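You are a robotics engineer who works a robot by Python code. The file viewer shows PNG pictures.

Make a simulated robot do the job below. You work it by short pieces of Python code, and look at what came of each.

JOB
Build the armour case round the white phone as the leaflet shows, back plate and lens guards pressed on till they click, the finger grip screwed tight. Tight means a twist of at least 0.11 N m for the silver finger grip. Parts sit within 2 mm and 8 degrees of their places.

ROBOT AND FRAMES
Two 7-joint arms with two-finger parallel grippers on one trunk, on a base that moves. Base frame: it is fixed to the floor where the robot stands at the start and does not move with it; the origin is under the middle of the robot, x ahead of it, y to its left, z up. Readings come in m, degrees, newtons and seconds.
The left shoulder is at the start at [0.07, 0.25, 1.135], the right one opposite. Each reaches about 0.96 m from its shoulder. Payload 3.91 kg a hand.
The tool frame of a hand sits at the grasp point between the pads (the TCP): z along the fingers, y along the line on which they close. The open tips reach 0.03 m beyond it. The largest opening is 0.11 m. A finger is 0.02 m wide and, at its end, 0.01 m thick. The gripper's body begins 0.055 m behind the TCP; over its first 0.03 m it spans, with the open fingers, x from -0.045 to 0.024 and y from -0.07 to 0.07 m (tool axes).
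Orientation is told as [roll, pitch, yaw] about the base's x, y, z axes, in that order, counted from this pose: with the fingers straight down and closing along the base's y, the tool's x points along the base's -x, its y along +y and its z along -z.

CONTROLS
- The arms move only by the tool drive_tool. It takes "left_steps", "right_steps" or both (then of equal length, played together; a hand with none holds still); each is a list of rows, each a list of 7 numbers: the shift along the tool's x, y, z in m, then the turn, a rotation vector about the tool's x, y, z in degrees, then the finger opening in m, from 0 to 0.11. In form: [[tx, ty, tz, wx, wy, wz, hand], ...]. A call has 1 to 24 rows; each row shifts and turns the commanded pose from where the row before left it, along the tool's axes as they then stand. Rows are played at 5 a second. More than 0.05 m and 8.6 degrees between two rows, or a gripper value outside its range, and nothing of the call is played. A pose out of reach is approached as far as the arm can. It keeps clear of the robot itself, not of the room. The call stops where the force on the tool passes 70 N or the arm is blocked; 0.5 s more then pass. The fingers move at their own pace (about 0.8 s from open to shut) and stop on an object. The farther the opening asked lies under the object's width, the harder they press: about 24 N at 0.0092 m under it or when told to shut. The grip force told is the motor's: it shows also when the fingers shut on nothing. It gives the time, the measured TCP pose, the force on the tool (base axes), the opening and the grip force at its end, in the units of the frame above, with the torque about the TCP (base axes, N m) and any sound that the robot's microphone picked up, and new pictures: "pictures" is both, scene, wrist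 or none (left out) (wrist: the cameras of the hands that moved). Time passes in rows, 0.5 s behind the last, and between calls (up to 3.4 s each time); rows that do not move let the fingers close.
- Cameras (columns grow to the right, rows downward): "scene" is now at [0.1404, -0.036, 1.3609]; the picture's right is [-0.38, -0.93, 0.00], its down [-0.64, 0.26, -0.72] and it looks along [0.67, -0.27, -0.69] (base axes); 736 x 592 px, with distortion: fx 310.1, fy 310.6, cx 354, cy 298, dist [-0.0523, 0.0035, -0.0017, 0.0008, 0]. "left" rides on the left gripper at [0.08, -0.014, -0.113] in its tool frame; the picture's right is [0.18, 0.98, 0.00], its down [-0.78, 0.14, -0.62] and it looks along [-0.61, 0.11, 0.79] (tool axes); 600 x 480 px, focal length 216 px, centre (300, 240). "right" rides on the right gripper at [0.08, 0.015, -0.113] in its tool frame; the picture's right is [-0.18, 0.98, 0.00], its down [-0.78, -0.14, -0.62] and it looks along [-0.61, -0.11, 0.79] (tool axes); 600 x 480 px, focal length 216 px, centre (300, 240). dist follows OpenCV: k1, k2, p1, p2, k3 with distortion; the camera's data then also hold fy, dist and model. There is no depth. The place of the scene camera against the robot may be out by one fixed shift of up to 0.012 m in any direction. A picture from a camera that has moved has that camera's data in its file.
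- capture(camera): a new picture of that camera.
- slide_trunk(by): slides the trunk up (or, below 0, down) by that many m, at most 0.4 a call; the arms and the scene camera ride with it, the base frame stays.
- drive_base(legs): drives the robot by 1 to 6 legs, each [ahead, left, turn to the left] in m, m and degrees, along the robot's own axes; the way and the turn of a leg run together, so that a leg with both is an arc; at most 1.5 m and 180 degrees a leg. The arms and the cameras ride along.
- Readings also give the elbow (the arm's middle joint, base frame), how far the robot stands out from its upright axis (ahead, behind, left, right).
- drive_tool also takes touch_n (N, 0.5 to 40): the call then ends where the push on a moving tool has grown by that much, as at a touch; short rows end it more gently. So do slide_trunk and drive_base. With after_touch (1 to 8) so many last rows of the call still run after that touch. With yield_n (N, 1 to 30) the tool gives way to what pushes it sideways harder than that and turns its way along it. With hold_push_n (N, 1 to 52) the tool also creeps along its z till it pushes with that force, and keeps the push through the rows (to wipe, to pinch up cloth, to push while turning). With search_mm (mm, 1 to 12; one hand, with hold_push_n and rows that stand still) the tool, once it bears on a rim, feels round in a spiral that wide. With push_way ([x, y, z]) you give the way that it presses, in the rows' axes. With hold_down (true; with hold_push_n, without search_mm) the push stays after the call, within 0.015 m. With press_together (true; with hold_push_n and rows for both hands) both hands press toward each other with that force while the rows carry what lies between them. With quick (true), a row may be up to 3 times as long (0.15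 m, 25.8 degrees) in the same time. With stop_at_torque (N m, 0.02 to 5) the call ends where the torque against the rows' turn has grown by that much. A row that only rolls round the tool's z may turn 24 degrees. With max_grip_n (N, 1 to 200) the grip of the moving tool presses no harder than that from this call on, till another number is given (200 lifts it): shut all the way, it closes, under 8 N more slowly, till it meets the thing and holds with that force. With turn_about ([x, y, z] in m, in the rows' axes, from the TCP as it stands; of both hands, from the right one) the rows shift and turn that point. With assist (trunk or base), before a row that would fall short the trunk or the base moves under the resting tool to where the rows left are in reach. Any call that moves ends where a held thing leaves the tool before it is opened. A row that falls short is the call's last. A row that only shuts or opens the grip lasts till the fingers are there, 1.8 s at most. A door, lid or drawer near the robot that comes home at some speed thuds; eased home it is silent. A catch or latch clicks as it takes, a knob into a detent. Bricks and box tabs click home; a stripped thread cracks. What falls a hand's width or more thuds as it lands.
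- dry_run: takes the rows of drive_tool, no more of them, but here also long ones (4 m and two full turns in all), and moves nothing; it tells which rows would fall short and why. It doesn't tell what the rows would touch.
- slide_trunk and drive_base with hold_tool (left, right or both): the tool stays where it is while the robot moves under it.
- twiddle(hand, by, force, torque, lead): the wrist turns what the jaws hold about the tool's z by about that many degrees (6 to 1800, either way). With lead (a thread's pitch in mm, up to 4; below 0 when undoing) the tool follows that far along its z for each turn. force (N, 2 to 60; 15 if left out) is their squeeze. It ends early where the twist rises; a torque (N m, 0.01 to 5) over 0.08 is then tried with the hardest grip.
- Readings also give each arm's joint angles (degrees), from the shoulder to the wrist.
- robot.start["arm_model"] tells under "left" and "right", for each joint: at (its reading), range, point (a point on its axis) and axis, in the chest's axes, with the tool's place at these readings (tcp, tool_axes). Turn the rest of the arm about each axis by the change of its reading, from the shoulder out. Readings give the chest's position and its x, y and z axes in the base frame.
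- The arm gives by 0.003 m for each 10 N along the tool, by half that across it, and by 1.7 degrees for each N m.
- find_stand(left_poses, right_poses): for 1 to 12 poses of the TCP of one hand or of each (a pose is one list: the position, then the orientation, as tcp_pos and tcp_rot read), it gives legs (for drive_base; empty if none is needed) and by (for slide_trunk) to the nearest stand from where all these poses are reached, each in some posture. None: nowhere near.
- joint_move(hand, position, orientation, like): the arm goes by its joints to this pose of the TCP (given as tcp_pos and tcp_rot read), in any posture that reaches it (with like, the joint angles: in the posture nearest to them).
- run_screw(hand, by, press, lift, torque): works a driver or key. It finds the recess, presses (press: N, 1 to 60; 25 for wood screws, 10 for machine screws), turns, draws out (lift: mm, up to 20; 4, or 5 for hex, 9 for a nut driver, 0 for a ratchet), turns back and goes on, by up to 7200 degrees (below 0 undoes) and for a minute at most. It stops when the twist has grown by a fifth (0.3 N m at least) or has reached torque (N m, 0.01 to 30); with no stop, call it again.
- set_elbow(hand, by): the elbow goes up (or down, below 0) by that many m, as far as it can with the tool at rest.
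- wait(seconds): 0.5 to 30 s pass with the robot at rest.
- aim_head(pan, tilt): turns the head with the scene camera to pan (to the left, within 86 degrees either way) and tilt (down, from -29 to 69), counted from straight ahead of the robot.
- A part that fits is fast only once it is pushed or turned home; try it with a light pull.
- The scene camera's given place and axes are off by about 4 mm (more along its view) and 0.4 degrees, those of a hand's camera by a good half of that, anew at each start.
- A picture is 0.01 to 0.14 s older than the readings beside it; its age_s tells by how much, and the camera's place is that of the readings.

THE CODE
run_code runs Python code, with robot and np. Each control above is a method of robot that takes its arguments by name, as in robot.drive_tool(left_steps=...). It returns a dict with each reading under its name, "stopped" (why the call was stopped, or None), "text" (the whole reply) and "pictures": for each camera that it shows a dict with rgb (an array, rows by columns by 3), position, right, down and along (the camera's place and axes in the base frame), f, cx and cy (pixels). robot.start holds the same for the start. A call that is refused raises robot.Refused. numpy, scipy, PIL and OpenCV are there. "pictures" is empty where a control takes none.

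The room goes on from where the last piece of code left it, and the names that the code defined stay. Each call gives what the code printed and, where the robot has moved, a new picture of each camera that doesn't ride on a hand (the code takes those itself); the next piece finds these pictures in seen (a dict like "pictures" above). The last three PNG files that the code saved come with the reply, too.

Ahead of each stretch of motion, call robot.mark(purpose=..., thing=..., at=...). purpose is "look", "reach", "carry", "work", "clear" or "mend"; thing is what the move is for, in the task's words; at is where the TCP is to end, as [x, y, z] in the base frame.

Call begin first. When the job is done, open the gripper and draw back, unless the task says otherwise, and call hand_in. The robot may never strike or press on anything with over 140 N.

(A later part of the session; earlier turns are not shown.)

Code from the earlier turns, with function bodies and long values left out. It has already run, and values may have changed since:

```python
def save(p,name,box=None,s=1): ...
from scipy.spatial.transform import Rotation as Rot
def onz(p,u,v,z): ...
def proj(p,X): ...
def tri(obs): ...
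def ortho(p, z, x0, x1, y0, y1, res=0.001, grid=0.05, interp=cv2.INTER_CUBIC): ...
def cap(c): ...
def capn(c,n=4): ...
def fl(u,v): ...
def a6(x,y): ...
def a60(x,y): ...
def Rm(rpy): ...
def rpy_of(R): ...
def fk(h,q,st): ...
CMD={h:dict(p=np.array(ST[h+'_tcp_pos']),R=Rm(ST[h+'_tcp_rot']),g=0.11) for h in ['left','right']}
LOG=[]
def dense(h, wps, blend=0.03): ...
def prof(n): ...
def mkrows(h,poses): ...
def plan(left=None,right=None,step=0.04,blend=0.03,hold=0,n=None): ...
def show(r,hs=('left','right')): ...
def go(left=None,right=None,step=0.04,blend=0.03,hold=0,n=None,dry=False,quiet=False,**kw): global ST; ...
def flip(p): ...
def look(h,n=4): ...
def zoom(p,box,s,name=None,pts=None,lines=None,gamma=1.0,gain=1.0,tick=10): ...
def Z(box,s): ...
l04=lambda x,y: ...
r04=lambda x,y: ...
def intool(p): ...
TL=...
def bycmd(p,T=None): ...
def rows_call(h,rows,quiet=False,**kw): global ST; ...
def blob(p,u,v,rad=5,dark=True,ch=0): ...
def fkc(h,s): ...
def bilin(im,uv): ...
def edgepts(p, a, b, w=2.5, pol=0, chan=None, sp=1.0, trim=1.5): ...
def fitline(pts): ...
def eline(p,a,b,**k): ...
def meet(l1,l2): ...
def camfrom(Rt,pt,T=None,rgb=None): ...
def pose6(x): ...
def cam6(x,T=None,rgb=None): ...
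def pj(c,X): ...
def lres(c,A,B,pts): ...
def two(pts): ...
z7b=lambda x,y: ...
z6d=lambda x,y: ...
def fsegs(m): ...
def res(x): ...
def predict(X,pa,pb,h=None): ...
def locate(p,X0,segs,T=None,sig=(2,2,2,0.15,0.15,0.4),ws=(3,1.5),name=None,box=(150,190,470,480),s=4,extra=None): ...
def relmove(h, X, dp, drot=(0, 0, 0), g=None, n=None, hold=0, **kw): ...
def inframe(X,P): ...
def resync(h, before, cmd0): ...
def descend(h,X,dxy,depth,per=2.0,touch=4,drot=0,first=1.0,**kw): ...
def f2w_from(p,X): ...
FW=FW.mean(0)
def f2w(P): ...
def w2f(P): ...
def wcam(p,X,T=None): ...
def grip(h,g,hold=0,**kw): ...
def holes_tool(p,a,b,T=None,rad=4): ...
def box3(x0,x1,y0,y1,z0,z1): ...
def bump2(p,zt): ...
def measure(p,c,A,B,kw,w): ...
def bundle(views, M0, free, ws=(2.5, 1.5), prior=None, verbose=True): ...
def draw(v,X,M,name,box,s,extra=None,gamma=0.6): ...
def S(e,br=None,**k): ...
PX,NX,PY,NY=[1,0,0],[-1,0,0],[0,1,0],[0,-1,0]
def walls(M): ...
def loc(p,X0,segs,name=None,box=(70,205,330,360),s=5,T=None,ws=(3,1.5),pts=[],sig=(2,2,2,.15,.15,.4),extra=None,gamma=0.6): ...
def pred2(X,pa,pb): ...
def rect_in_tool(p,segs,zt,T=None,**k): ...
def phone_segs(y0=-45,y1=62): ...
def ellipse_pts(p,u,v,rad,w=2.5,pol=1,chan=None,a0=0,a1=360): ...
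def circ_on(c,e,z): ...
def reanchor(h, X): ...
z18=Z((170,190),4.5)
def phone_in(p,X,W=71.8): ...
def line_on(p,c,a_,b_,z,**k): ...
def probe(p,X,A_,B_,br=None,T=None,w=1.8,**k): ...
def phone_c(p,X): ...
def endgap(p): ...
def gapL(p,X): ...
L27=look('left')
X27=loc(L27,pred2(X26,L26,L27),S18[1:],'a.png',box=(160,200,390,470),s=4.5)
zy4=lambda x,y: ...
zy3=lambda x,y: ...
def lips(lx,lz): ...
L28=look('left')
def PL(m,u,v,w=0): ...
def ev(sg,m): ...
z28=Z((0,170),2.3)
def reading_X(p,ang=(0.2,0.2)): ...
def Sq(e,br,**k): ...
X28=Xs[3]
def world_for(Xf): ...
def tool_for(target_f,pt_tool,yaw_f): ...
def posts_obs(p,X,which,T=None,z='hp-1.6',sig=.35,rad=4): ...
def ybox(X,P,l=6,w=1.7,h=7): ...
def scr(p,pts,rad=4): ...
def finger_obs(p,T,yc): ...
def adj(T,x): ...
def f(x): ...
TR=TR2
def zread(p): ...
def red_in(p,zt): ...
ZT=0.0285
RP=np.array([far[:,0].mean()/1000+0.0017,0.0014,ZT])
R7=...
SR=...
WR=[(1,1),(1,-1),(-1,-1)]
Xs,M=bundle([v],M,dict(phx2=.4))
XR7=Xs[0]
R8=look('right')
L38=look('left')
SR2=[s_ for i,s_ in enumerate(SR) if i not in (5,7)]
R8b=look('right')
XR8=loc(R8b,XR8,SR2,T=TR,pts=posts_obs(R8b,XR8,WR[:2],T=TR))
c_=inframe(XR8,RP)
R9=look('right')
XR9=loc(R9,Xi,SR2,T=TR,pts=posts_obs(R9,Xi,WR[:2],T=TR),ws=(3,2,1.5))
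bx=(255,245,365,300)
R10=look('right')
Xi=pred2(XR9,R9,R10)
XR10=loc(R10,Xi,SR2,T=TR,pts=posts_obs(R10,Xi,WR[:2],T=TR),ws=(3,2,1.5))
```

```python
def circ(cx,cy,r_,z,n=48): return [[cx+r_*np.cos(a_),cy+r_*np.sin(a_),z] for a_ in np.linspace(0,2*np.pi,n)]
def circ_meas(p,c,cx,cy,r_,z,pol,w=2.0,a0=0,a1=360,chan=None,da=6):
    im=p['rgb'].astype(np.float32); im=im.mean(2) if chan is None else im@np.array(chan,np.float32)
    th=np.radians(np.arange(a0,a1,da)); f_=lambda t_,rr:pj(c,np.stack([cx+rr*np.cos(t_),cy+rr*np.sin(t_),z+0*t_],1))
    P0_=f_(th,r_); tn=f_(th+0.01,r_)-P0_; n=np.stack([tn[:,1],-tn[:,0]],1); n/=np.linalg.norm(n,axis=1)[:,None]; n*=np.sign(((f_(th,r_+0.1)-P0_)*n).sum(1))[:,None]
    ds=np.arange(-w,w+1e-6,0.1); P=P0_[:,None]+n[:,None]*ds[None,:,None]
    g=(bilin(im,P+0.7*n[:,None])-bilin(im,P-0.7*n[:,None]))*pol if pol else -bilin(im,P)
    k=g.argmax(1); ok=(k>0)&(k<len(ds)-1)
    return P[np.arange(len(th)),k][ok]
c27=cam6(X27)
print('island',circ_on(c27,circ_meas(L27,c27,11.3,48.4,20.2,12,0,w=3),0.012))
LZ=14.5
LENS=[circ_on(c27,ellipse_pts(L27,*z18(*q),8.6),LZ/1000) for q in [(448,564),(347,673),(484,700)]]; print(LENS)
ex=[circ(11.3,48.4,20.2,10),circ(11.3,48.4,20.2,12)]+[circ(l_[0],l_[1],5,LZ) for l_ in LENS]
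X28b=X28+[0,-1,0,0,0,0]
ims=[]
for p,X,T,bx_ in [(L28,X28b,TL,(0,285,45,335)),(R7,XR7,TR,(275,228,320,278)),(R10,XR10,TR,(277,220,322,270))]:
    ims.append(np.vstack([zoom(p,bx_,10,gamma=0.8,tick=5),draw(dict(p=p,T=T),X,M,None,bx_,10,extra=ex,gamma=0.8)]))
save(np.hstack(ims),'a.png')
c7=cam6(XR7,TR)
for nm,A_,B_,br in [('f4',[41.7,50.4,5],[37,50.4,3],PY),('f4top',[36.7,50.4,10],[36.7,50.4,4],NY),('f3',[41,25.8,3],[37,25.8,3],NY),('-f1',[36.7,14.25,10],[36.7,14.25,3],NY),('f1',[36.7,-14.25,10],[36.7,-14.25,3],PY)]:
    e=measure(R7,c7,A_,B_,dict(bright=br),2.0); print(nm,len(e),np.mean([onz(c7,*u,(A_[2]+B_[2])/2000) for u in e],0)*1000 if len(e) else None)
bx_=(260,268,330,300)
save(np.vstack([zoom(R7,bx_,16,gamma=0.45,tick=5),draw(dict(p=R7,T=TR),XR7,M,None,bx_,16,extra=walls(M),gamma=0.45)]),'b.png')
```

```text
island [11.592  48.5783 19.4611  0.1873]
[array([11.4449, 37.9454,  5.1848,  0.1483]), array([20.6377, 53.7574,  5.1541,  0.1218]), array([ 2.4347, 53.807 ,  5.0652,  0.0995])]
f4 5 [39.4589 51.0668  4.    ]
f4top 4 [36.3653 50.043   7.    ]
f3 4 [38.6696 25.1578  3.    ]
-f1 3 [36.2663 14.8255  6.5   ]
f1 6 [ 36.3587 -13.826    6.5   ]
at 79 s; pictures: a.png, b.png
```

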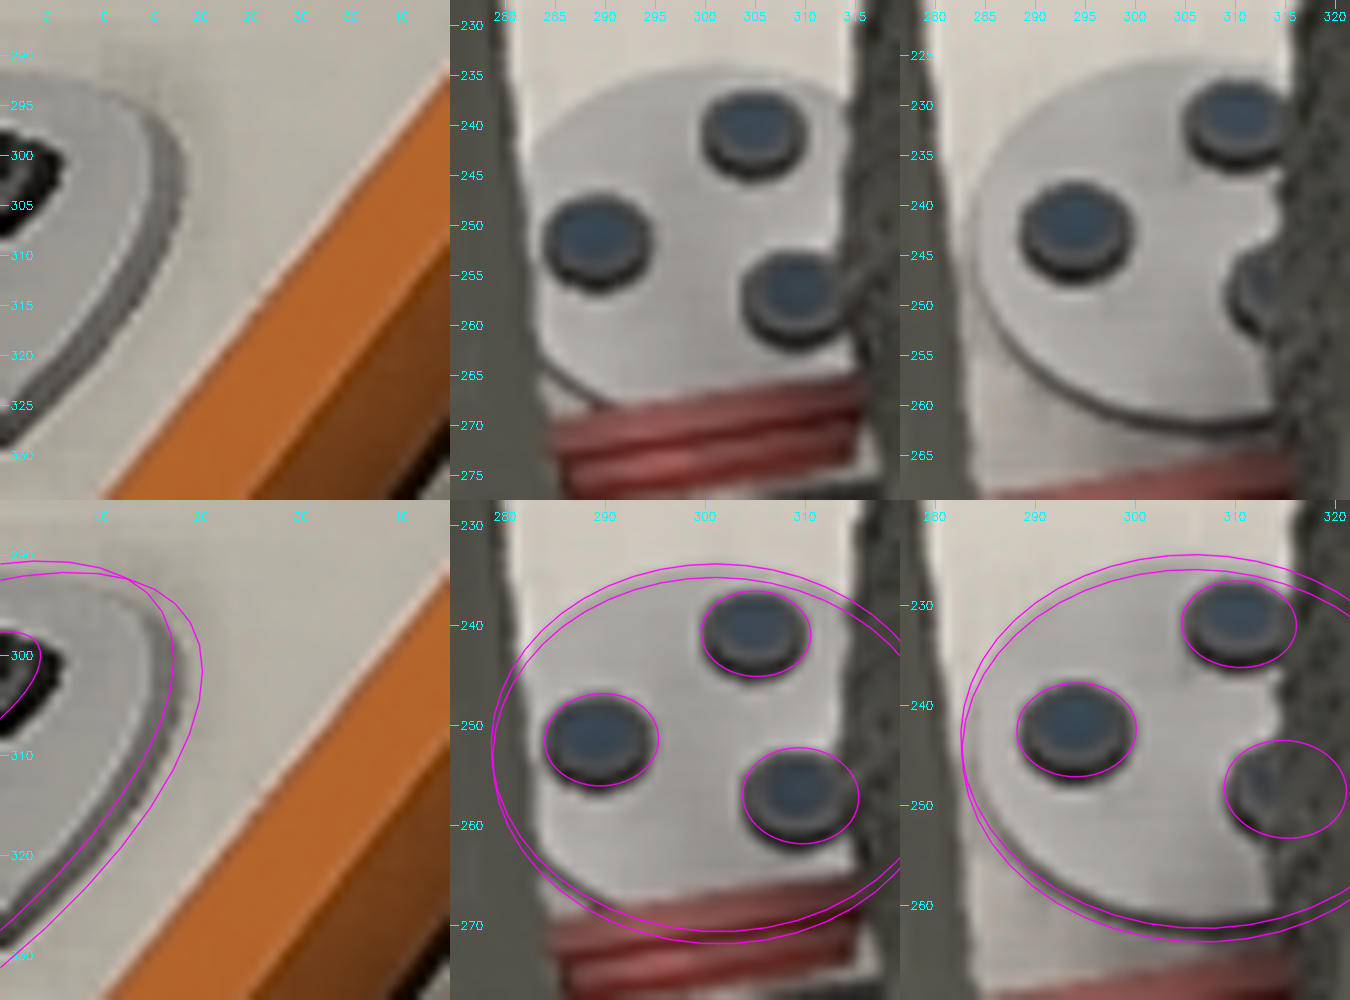

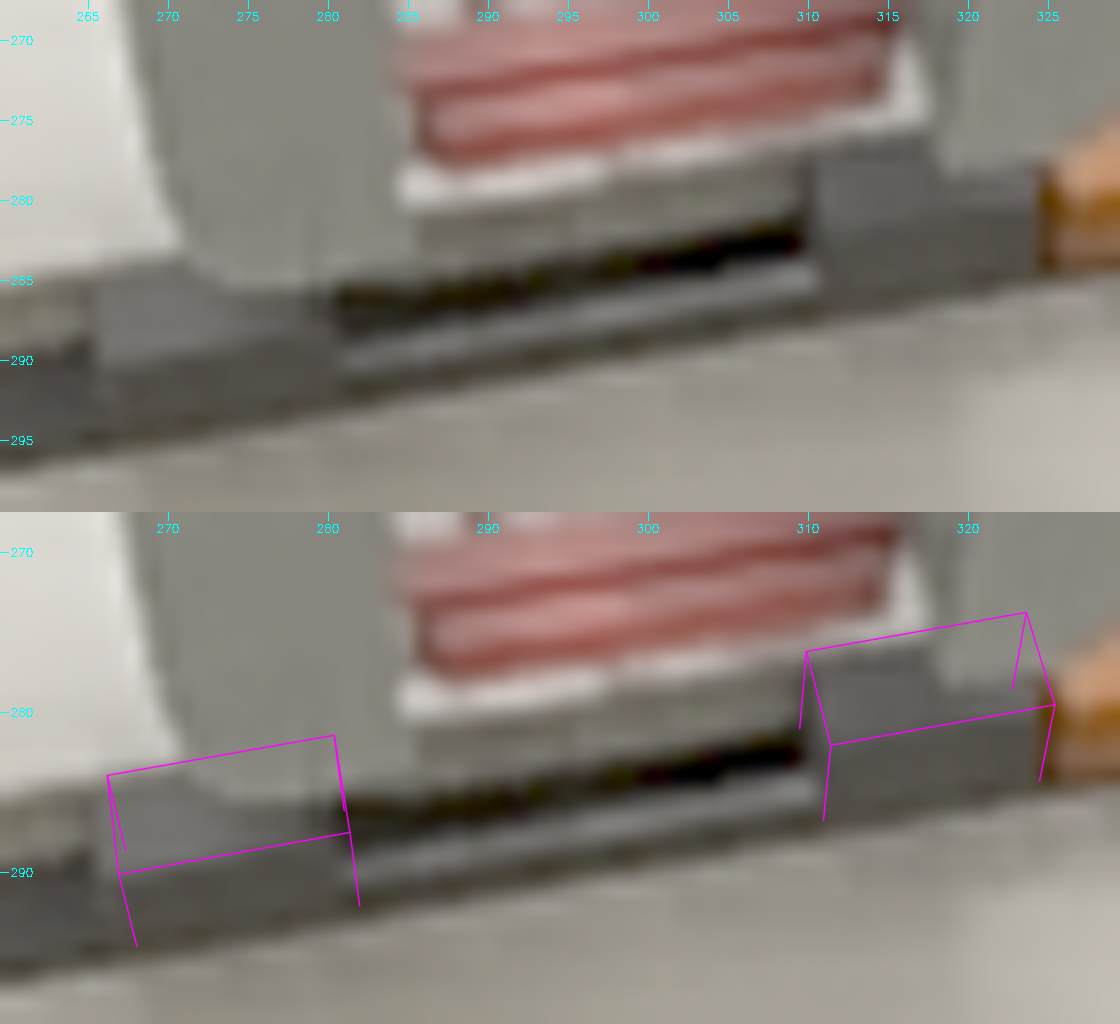

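```python
r=relmove('right',XR10,[-0.7,0.0,0.0],n=1,hold=2)
R11=look('right'); print(zread(R11))
Xi=pred2(XR10,R10,R11); Xi[3:5]=[0.05,-0.5]
XR11=loc(R11,Xi,SR2,T=TR,pts=posts_obs(R11,Xi,WR[:2],T=TR),ws=(3,2,1.5))
save(np.vstack([zoom(R11,bx,11,gamma=0.6,tick=5),draw(dict(p=R11,T=TR,segs=SR2),XR11,M,None,bx,11,extra=walls(M)+lips(41.2,5)+ybox(XR11,RP,l=12))]),'a.png')
print(inframe(XR11,RP))
```

```text
t 80.1 stopped: None
right [0.6826, -0.2008, 0.8732] [0.0, 0.0, 177.1] F [1.0, 0.0, 1.6] M [0.03, -0.02, -0.01] gap 0.0237 grip 8.7 | cmd [ 0.6831 -0.2009  0.8739]
  > left_mean force: [-0.05, 0.27, 0.1]
  > right_mean force: [1.2, 0.22, 1.92]
  > right joints allow a turn about the tool's z of: [90.0, -250.0]
[43.0066 44.9066 47.5207]
[ 38.7   39.09  44.79  -0.05  -0.59 180.07] was [ 38.9   38.82  44.85   0.05  -0.5  179.96]
{}
  big 0 [36.7,f1,hw],[36.7,f1,t] [ 0.12 -0.78]
pts [-0.4  2.3  0.4  1.1]
[38.6082 37.859  16.2933]
at 80 s; pictures: scene, a.png
```

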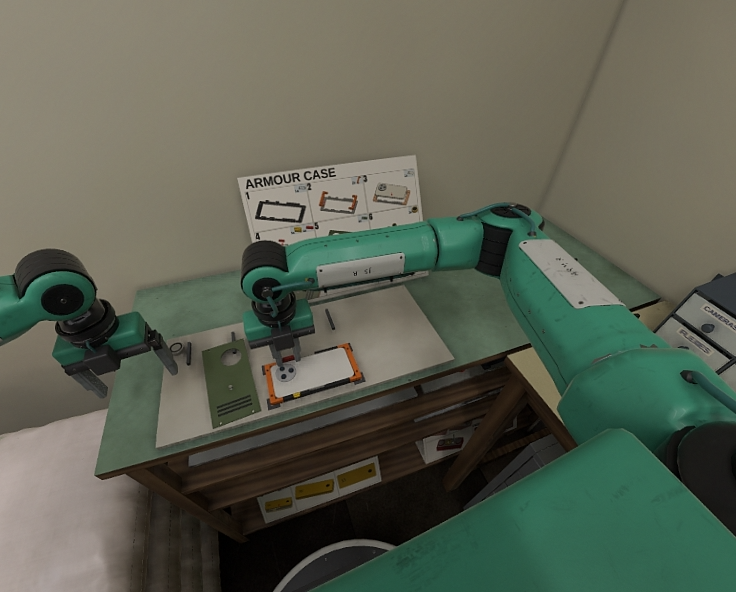

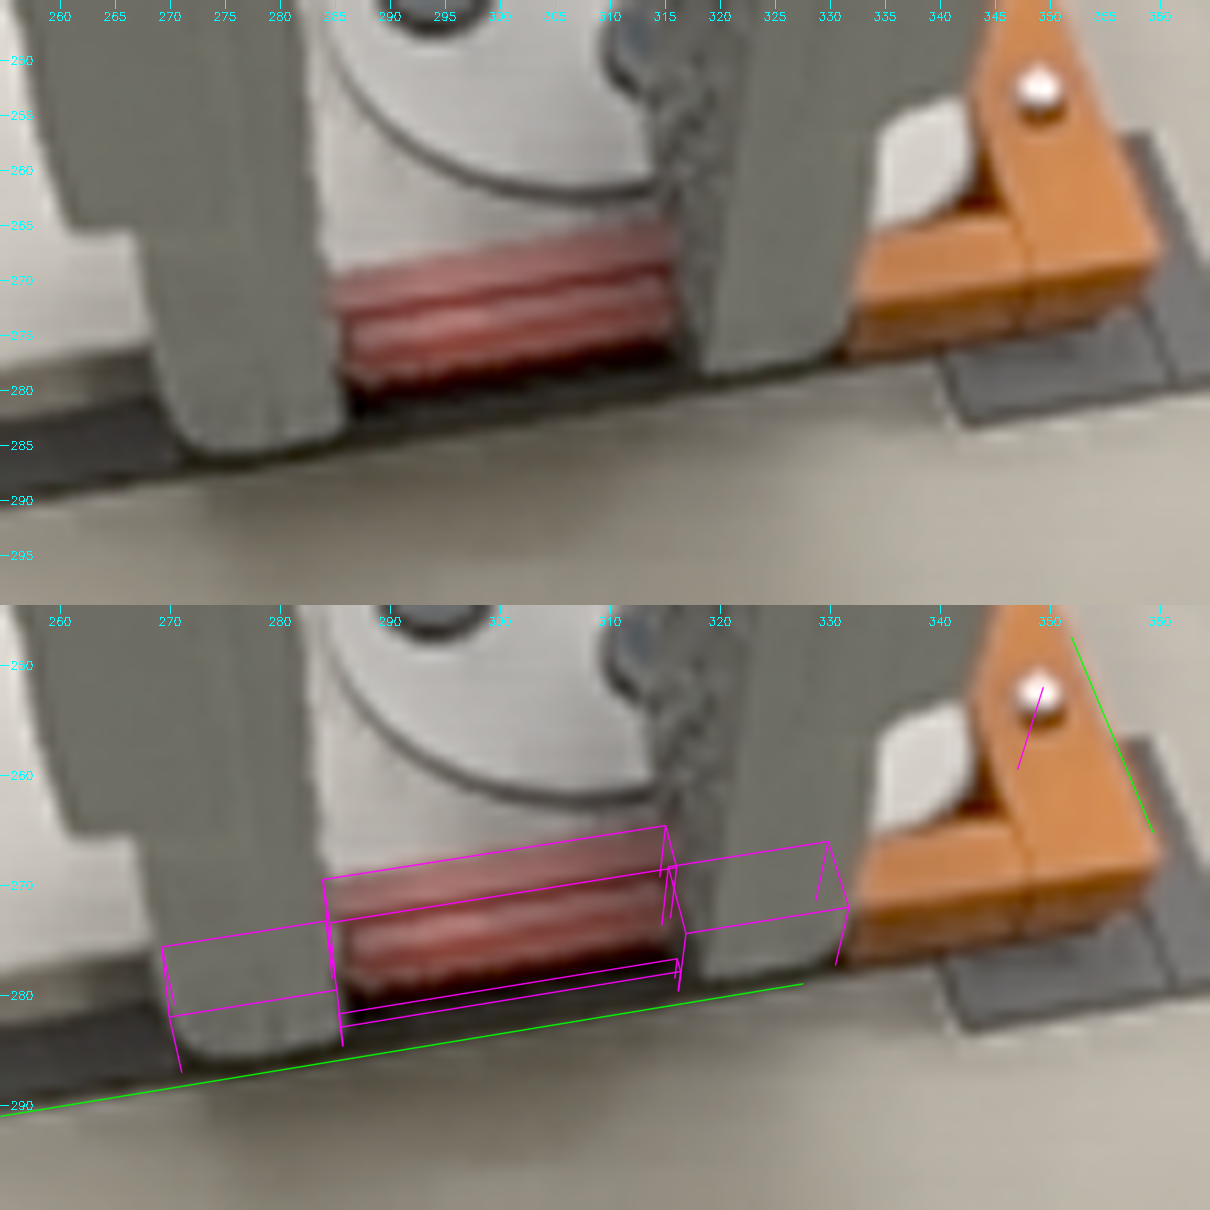

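```python
free=np.array([l_[2]['right_ft_force']+l_[2]['right_moment'] for l_ in LOG[:-2]]); print(free.mean(0),free.std(0),len(free))
r=relmove('right',XR11,[0.0,0.0,-1.0],n=1,hold=2)
FT=[r['right_ft_force']+r['right_moment']]
for i in range(5):
    ST=r=robot.wait(seconds=0.5); FT.append(r['right_ft_force']+r['right_moment'])
FT=np.array(FT); print(FT); print([l_ for l_ in r['text'].split('\n') if 'mean' in l_])
m_=FT.mean(0)-free.mean(0); print(m_,'rx',(-0.033*m_[0]-m_[4])/m_[2],'ry',(m_[3]-0.033*m_[1])/m_[2])
R12=look('right'); print(zread(R12))
XR12=loc(R12,XR11,SR2,T=TR,pts=posts_obs(R12,XR11,WR[:2],T=TR),ws=(2,1.5)); print(inframe(XR12,RP),red_in(R12,ZT))
```

```text
[ 0.2     0.0047  0.0279  0.0088 -0.0005 -0.0007] [0.5456 0.5586 0.5575 0.0175 0.0184 0.019 ] 43
t 80.8 stopped: None
right [0.6833, -0.201, 0.8747] [-0.1, 0.0, 177.1] F [2.2, 1.1, 3.2] M [0.08, -0.02, -0.04] gap 0.0237 grip 8.6 | cmd [ 0.6831 -0.2009  0.8729]
  > left_mean force: [0.24, -0.19, -0.05]
  > right_mean force: [1.18, 1.0, 2.44]
  > right joints allow a turn about the tool's z of: [90.0, -250.0]
[[ 2.2   1.1   3.2   0.08 -0.02 -0.04]
 [ 0.7   2.    3.2   0.07 -0.03 -0.04]
 [ 0.7   1.9   2.9   0.12 -0.03  0.03]
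 [ 1.6   1.6   2.5   0.11  0.    0.02]
 [ 1.2   2.2   1.3   0.08  0.   -0.01]
 [ 0.5   1.7   1.7   0.1  -0.02 -0.03]]
['left_mean force: [-0.25, -0.25, 0.15]', 'right_mean force: [1.55, 1.83, 2.87]']
[ 0.95    1.7453  2.4388  0.0845 -0.0162 -0.011 ] rx -0.006211538461538466 ry 0.011030038143674509
[44.5066 45.0321 47.6048]
[ 38.42  38.7   44.65  -0.11  -0.81 180.2 ] was [ 38.7   39.09  44.79  -0.05  -0.59 180.07]
{}
pts [-0.3  2.   0.5  0. ]
[38.2167 37.5058 16.1522] [[-1.8075 -2.9278 28.5   ]
 [-1.6277  7.1735 28.5   ]]
at 83 s; pictures: scene
```

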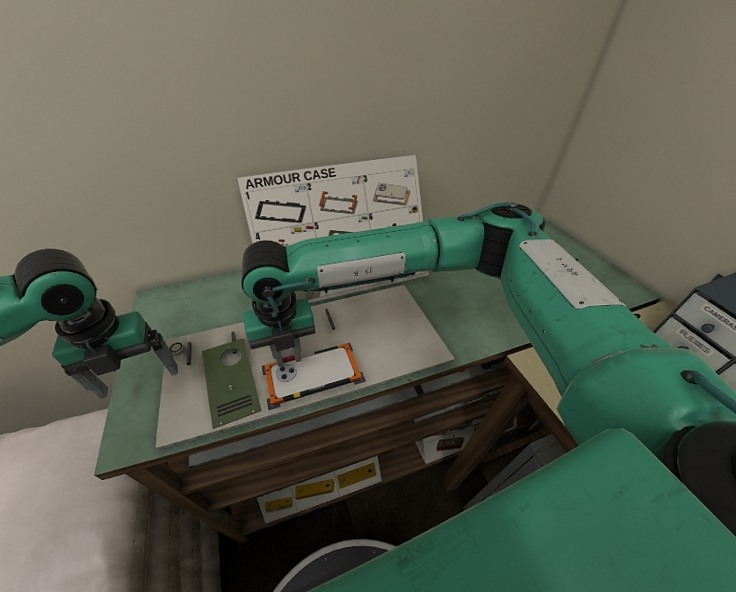

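```python
r=relmove('right',XR12,[0.2,0.35,1.2],n=1,hold=2)
R13=look('right'); print(zread(R13))
XR13=loc(R13,XR12,SR2,T=TR,pts=posts_obs(R13,XR12,WR[:2],T=TR),ws=(2,1.5)); c_=inframe(XR13,RP); print(c_)
if c_[2]<16.6 and 37.7<c_[0]<38.8 and 37.3<c_[1]<38.2:
    robot.mark(purpose='clear',thing='red button',at=[0.683,-0.201,0.9])
    r=grip('right',0.031)
    R14=look('right')
    XR14=loc(R14,XR13,SR2,T=TR,pts=posts_obs(R14,XR13,WR[:2],T=TR),ws=(2,1.5))
    ex=walls(M)+lips(41.2,5)+box3(36.9,40.3,26,50,2.1,9.1)
    save(np.vstack([zoom(R14,bx,11,gamma=0.6,tick=5),draw(dict(p=R14,T=TR),XR14,M,None,bx,11,extra=ex)]),'a.png')
```

```text
t 84.0 stopped: None
right [0.6836, -0.201, 0.8747] [0.0, -0.1, 177.1] F [-1.0, 1.3, 0.8] M [0.04, 0.03, -0.01] gap 0.0237 grip 8.8 | cmd [ 0.6833 -0.2006  0.8741]
  > left_mean force: [0.33, -0.01, -0.29]
  > right_mean force: [-0.35, 1.81, 0.38]
  > right joints allow a turn about the tool's z of: [90.0, -250.0]
[44.5066 44.2464 47.4693]
[ 38.53  38.66  44.53  -0.1   -0.82 180.31] was [ 38.42  38.7   44.65  -0.11  -0.81 180.2 ]
{}
pts [-0.1  2.1  0.4  0.2]
[38.3279 37.4558 16.0326]
t 84.6 stopped: None
right [0.6835, -0.2012, 0.8749] [0.0, -0.1, 177.1] F [1.2, -0.3, -0.5] M [-0.02, 0.03, 0.0] gap 0.0312 grip 0.0 | cmd [ 0.6833 -0.2006  0.8741]
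  > left_mean force: [0.08, -0.03, -0.44]
  > right_mean force: [-0.01, 0.66, 0.21]
  > right joints allow a turn about the tool's z of: [90.0, -250.0]
[ 38.52  38.06  44.79  -0.11  -0.72 180.2 ] was [ 38.53  38.66  44.53  -0.1   -0.82 180.31]
{}
  big 0 [A,-60,0],[A,60,0] [0.36 0.29]
pts [12.3 14.4  0.1 -0.4]
at 85 s; pictures: scene, a.png
```

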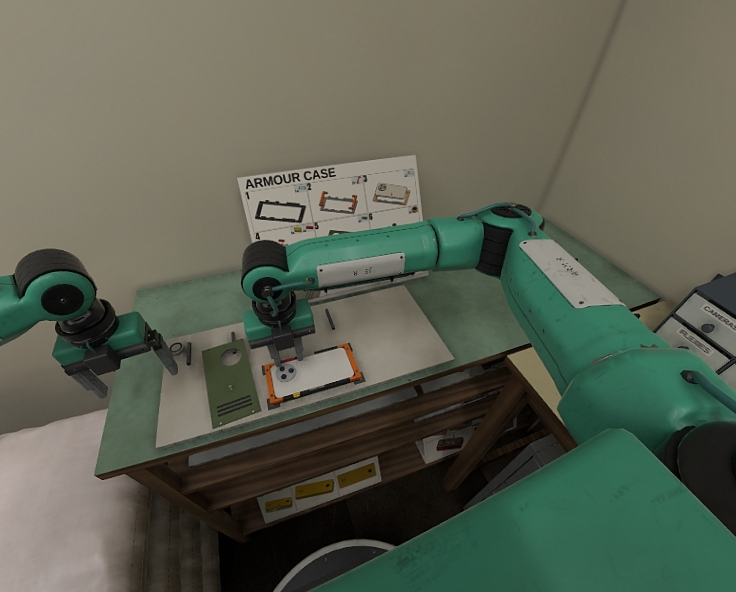

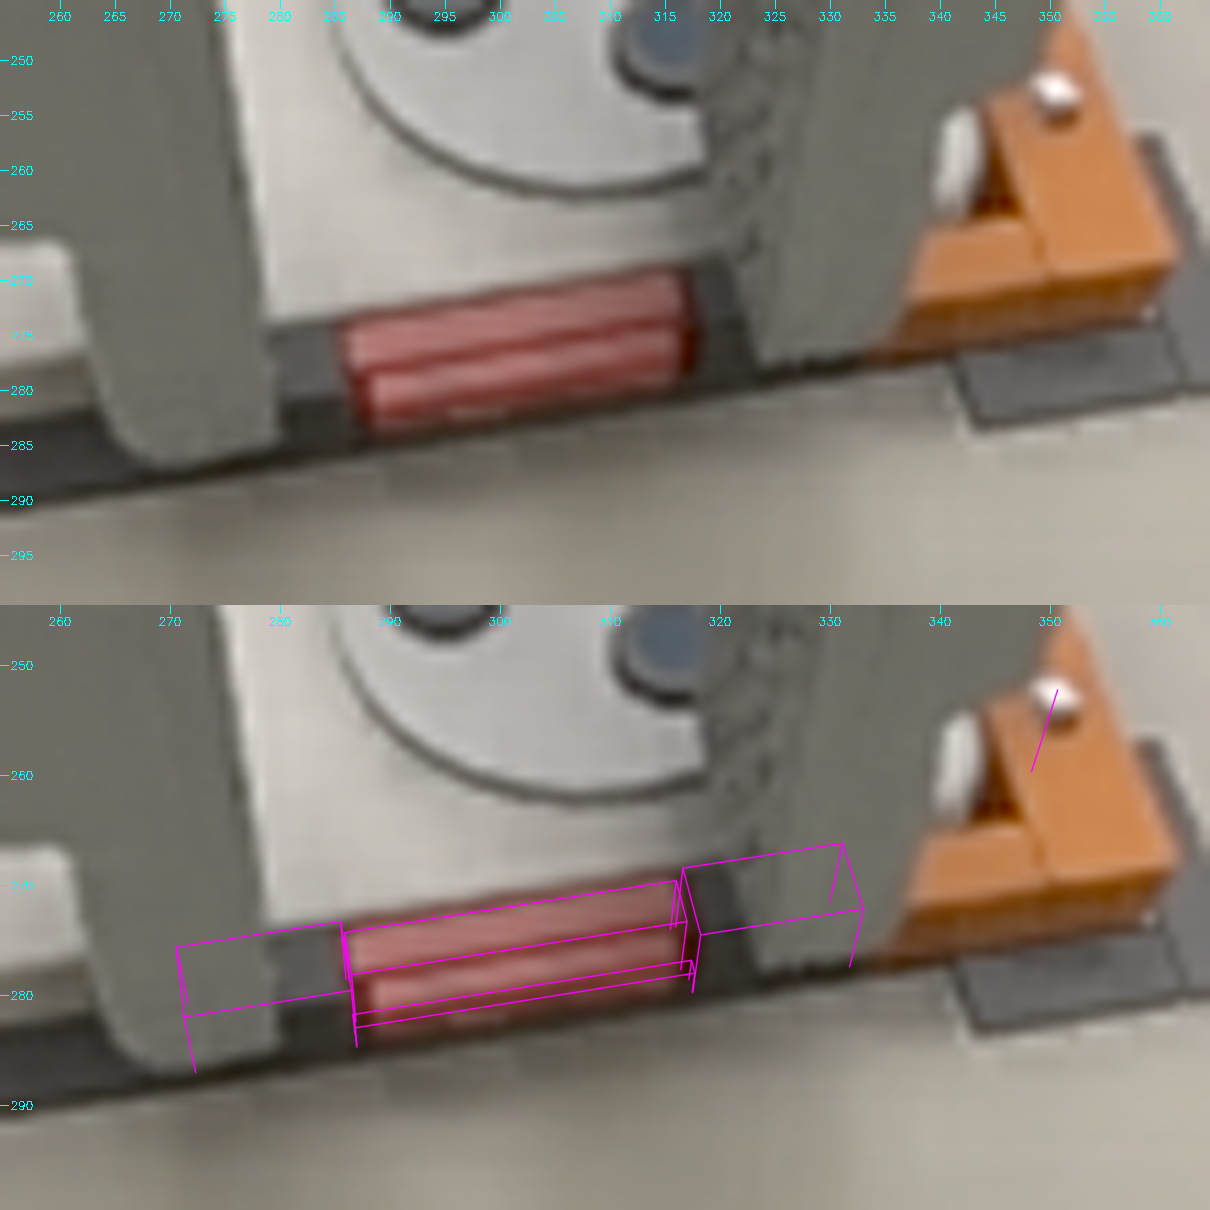

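```python
def world_R(Rf): return Rot.from_euler('z',FW[3],degrees=True).as_matrix()@Rf
Rq=Rot.from_euler('xyz',[0,-M['qs'],M['qa']],degrees=True).as_matrix()
Rt=Rq@Rm([0,0,180]); cq=PL(M,0,0)
Xh=np.r_[cq-Rt@np.array([0,1.2,45]),rpy_of(Rt)]; print(Xh)
pw_,_=world_for(Xh); print(pw_)
p0=CMD['right']['p'].copy()
wr=[([p0[0],p0[1],0.9],None,0.031),([0.655,-0.43,0.89],[0,0,-183],0.02)]
wl=[(pw_+[0,0,-0.0005],world_R(Rt),0.102)]
pr=plan(right=wr,blend=0.012)['right']; pl=plan(left=wl,n=7)['left']
c0=(CMD['left']['p'],CMD['left']['R'],CMD['left']['g']); pl=[c0]*(len(pr)-6)+pl; pr=pr+[pr[-1]]
def both(pl,pr,**kw):
    global ST
    rl,rr_=mkrows('left',pl),mkrows('right',pr); t_=robot.dry_run(left_steps=rl,right_steps=rr_)['text']; print(t_)
    assert 'every row' in t_
    ST=robot.drive_tool(left_steps=rl,right_steps=rr_,**kw)
    for h,ps in (('left',pl),('right',pr)): CMD[h]=dict(p=ps[-1][0],R=ps[-1][1],g=ps[-1][2])
    show(ST); return ST
robot.mark(purpose='reach',thing='back plate',at=[float(pw_[0]),float(pw_[1]),0.864])
r=both(pl,pr)
L39=look('left'); R15=look('right')
_=zoom(L39,(0,170,600,480),2.3,'a.png',gamma=0.8,tick=20)
_=zoom(R15,(300,170,600,330),4.5,'b.png',gamma=0.8,tick=20)
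```

```text
[  33.123   154.8012   50.9426    0.        2.8857 -174.7501]
[ 0.6861 -0.0842  0.8808]
every row is in reach
t 87.7 stopped: None
left [0.6853, -0.0855, 0.8809] [0.2, 2.5, -177.9] F [0.3, 0.5, -0.5] M [0.01, 0.0, 0.01] gap 0.1034 grip 0.0 | cmd [ 0.6861 -0.0842  0.8803]
right [0.6549, -0.4273, 0.8909] [-0.1, 0.1, 177.1] F [0.3, -0.3, 0.1] M [-0.01, -0.04, 0.0] gap 0.0212 grip 0.0 | cmd [ 0.655 -0.43   0.89 ]
  > left joints allow a turn about the tool's z of: [70.0, -280.0]
  > right joints allow a turn about the tool's z of: [110.0, -230.0]
at 88 s; pictures: scene, a.png, b.png
```

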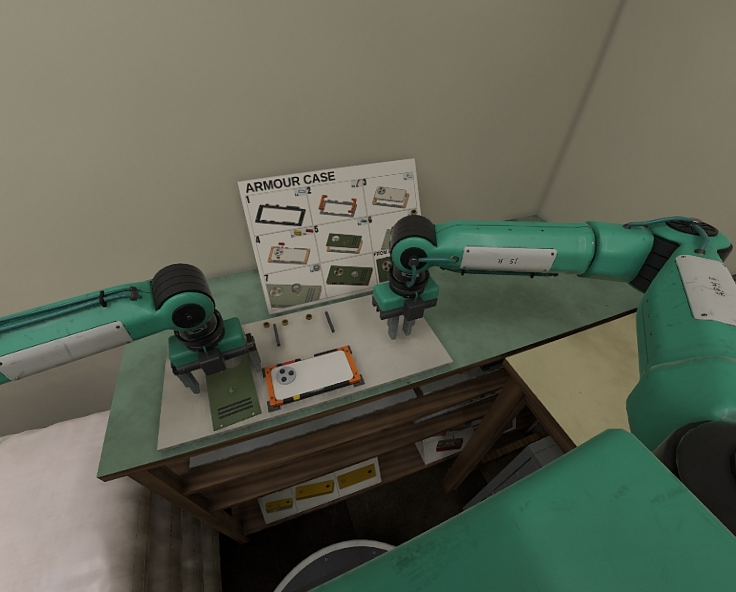

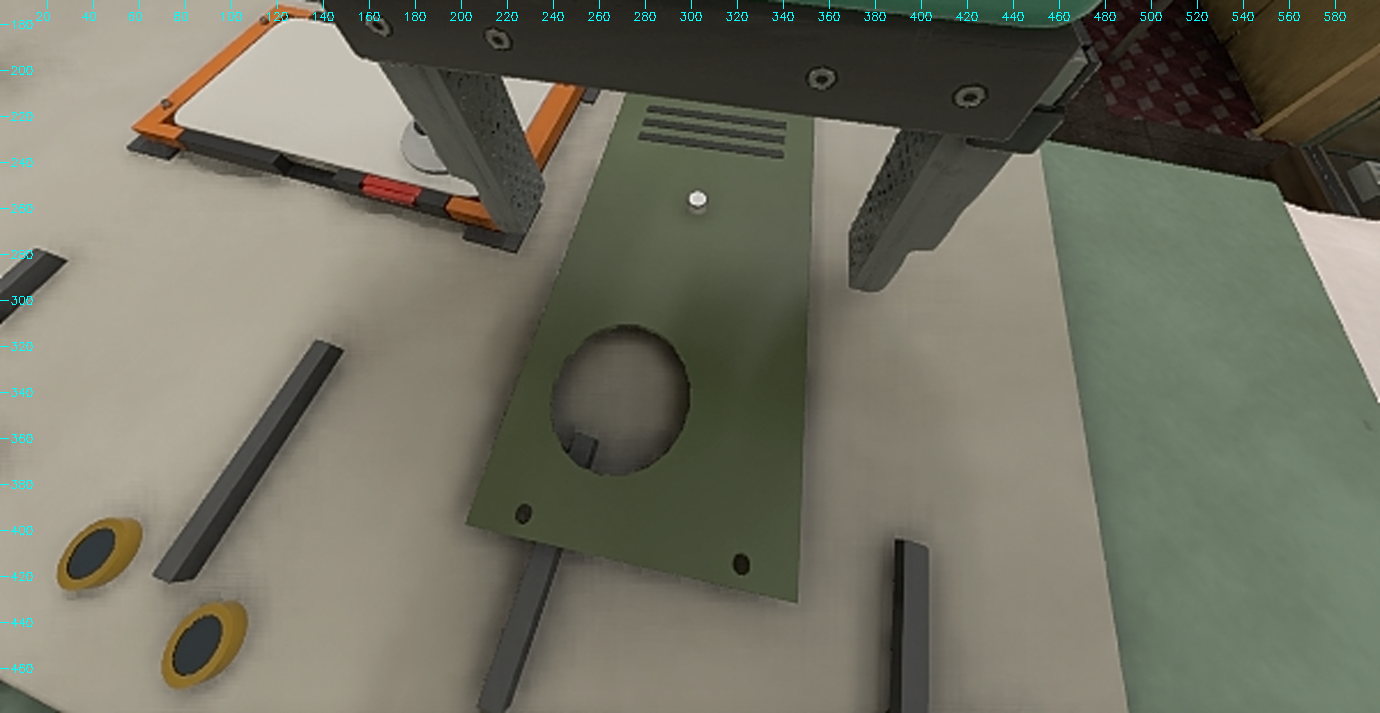

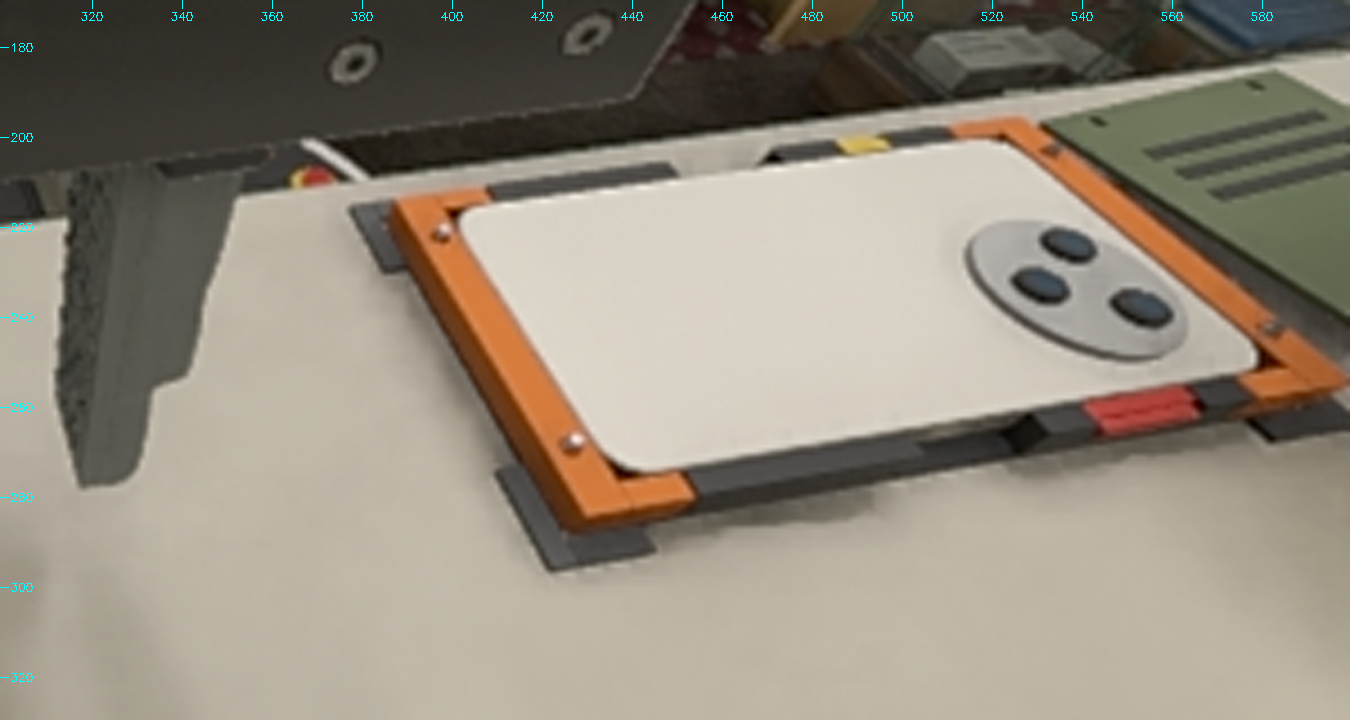

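```python
def plate_segs(u0=-55): return [S(f'[{u0},qw,0],[83,qw,0]',PY),S(f'[{u0},-qw,0],[83,-qw,0]',NY),S('[ql,-16,0],[ql,41,0]',PX),S('[ql,-41,0],[ql,-28,0]',PX)]
Pp=[('[ql,qw,0]',z28(798,603),.4),('[ql,-qw,0]',z28(465,524),.4),('[ph,28.2,0]',z28(741,564),.4),('[ph,-28.2,0]',z28(524,513),.4),('[su,sv,sh]',z28(698,198),.4)]
Xp=loc(L39,[0,1.2,45,0,0,180],[],pts=Pp,sig=(3,3,3,.5,.5,.5))
Xp=loc(L39,Xp,plate_segs(),'a.png',box=(180,200,380,450),s=4,pts=Pp,sig=(3,3,3,.5,.5,.5),extra=[])
print(zread(L39))
```

```text
[  1.11   0.84  45.6    0.07  -0.23 180.12] was [  0.    1.2  45.    0.    0.  180. ]
{}
pts [ 0.  -0.3 -0.3 -0.1 -0.7 -0.   0.6  1.2  0.5 -0.4]
[  1.16   0.74  45.1   -0.16  -0.48 180.19] was [  1.11   0.84  45.6    0.07  -0.23 180.12]
{}
pts [-0.3  1.  -2.8 -0.  -1.2  0.9 -1.3  1.4  0.4 -0.8]
[50.7066 49.9742 52.0131]
at 88 s; pictures: a.png
```

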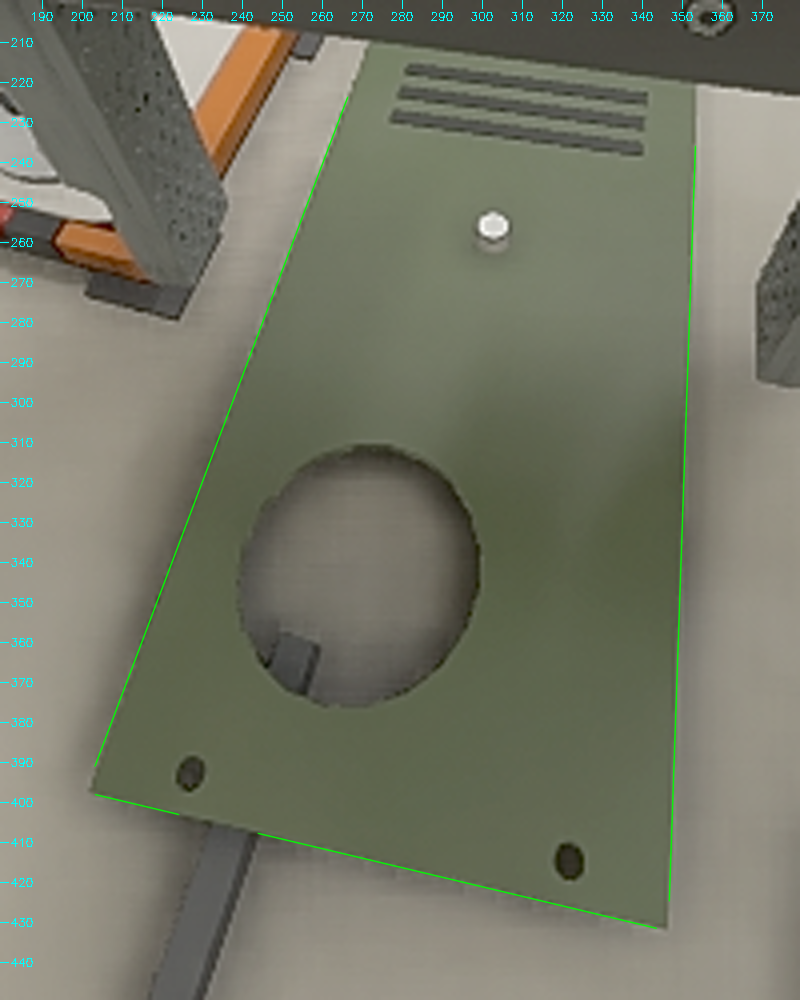

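```python
# pitch +0.35 (about the tool's y)
r=rows_call('left',[[-0.0004,-0.0002,0.005,0,0.15,0.1,0.099],[-0.0006,-0.0003,0.006,0,0.2,0.05,0.097],[0,0,0.004,0,0,0,0.096],[0,0,0.0016,0,0,0,0.096]])
L40=look('left'); print(zread(L40))
Xp2=loc(L40,pred2(Xp,L39,L40),plate_segs(-40),'a.png',box=(160,200,400,470),s=4,sig=(3,3,3,.3,.3,.5),extra=[])
if 27<Xp2[2]<29.3 and r['left_ft_force'][2]<2:
    r=grip('left',0.07,hold=1,max_grip_n=20)
    L41=look('left')
    Xp3=loc(L41,Xp2,plate_segs(-40),'b.png',box=(160,200,400,470),s=4,sig=(3,3,3,.3,.3,.5),extra=[])
```

```text
t 88.8 stopped: None
left [0.6838, -0.0838, 0.8638] [0.3, 3.2, -178.3] F [0.0, 0.7, 0.0] M [0.01, 0.0, 0.01] gap 0.0964 grip 0.0 | cmd [ 0.6859 -0.0837  0.8637]
  > left joints allow a turn about the tool's z of: [70.0, -280.0]
[33.6066 33.4919 35.4087]
[  0.49   2.14  28.85  -0.13   0.01 179.59] was [ -0.28   2.02  28.39  -0.11  -0.16 179.6 ]
{}
  big 0 [ql,-41,0],[ql,-28,0] [ 0.85 -0.28]
t 90.0 stopped: None
left [0.6838, -0.0838, 0.864] [0.4, 2.9, -178.4] F [0.1, -0.4, 1.1] M [0.07, 0.1, -0.06] gap 0.0833 grip 18.7 | cmd [ 0.6859 -0.0837  0.8637]
  > left_mean force: [0.06, 0.07, 0.47]
  > right_mean force: [0.03, 0.0, 0.0]
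  > left joints allow a turn about the tool's z of: [70.0, -280.0]
[  0.57   1.33  29.06  -0.14   0.15 179.64] was [  0.49   2.14  28.85  -0.13   0.01 179.59]
{}
  big 0 [ql,-41,0],[ql,-28,0] [-0.22  0.94]
at 90 s; pictures: scene, a.png, b.png
```

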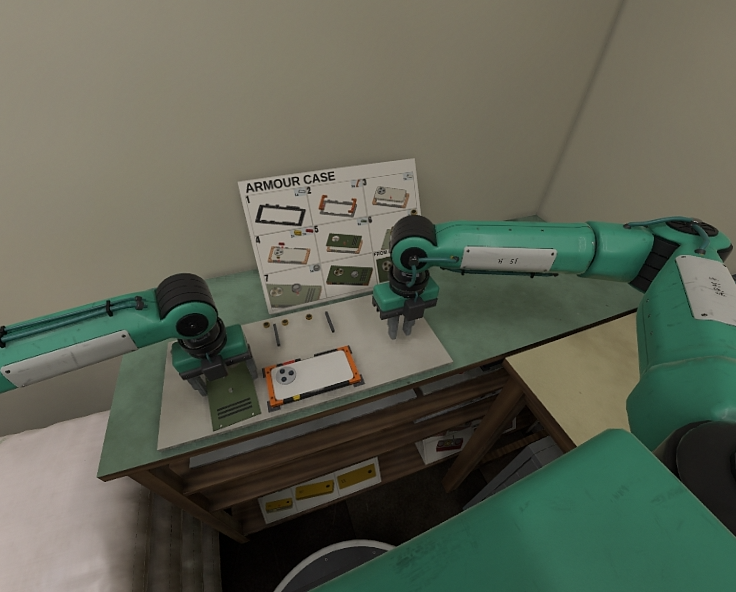

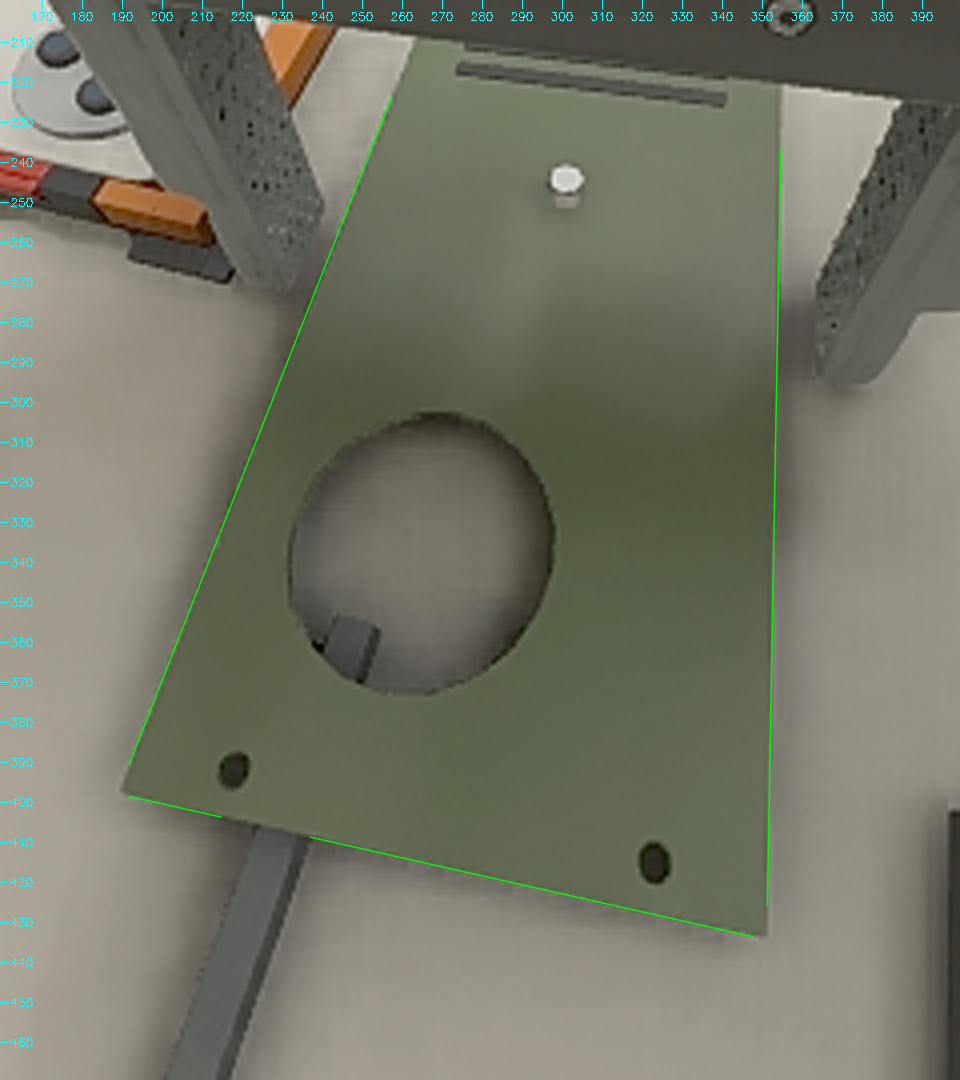

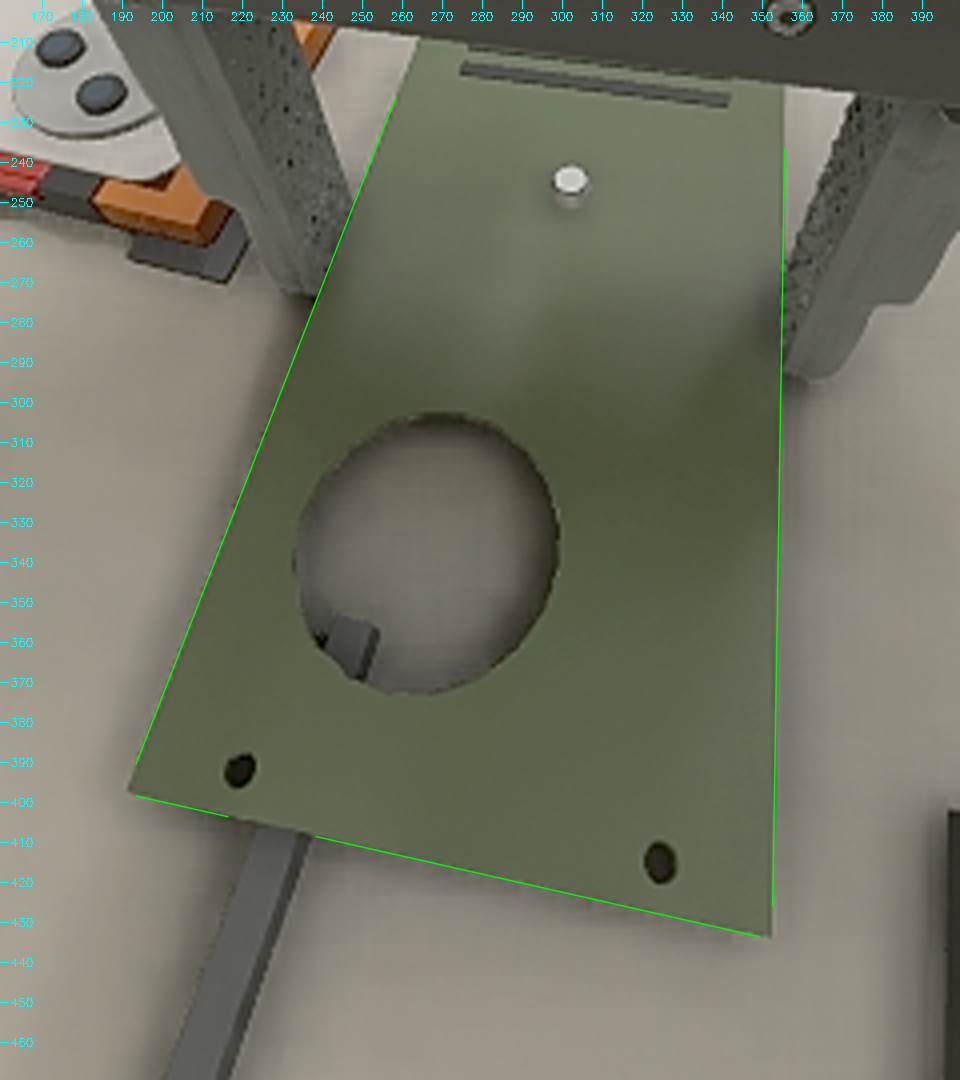

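```python
pw_,rw=tool_for([0,0.5,27],[-0.0005,0.0013,0.028],-90); print(pw_,rw)
robot.mark(purpose='carry',thing='back plate',at=[float(pw_[0]),float(pw_[1]),0.87])
p0=CMD['left']['p'].copy()
wp=[([p0[0],p0[1],0.895],None),(pw_,rw)]
rr=go(left=wp,dry=True)
if 'every row' in rr['text']:
    r=go(left=wp,blend=0.012,step=0.035,hold=1)
    L42=look('left'); R16=look('right'); print(zread(L42))
    _=zoom(L42,(160,200,400,470),4,'a.png',gamma=0.65)
    _=zoom(R16,(360,180,600,320),5.5,'b.png',gamma=0.7)
```

```text
[ 0.6448 -0.2352  0.8849] [0, 0, np.float64(-93.47788286581118)]
14 every row is in reach
t 93.5 stopped: None
left [0.6436, -0.2359, 0.8844] [-0.2, -0.2, -93.4] F [1.4, -1.0, -1.7] M [0.03, -0.01, -0.03] gap 0.0833 grip 18.0 | cmd [ 0.6448 -0.2352  0.8849]
  > left joints allow a turn about the tool's z of: [170.0, -180.0]
[54.2066 54.7384 57.6807]
at 94 s; pictures: scene, a.png, b.png
```

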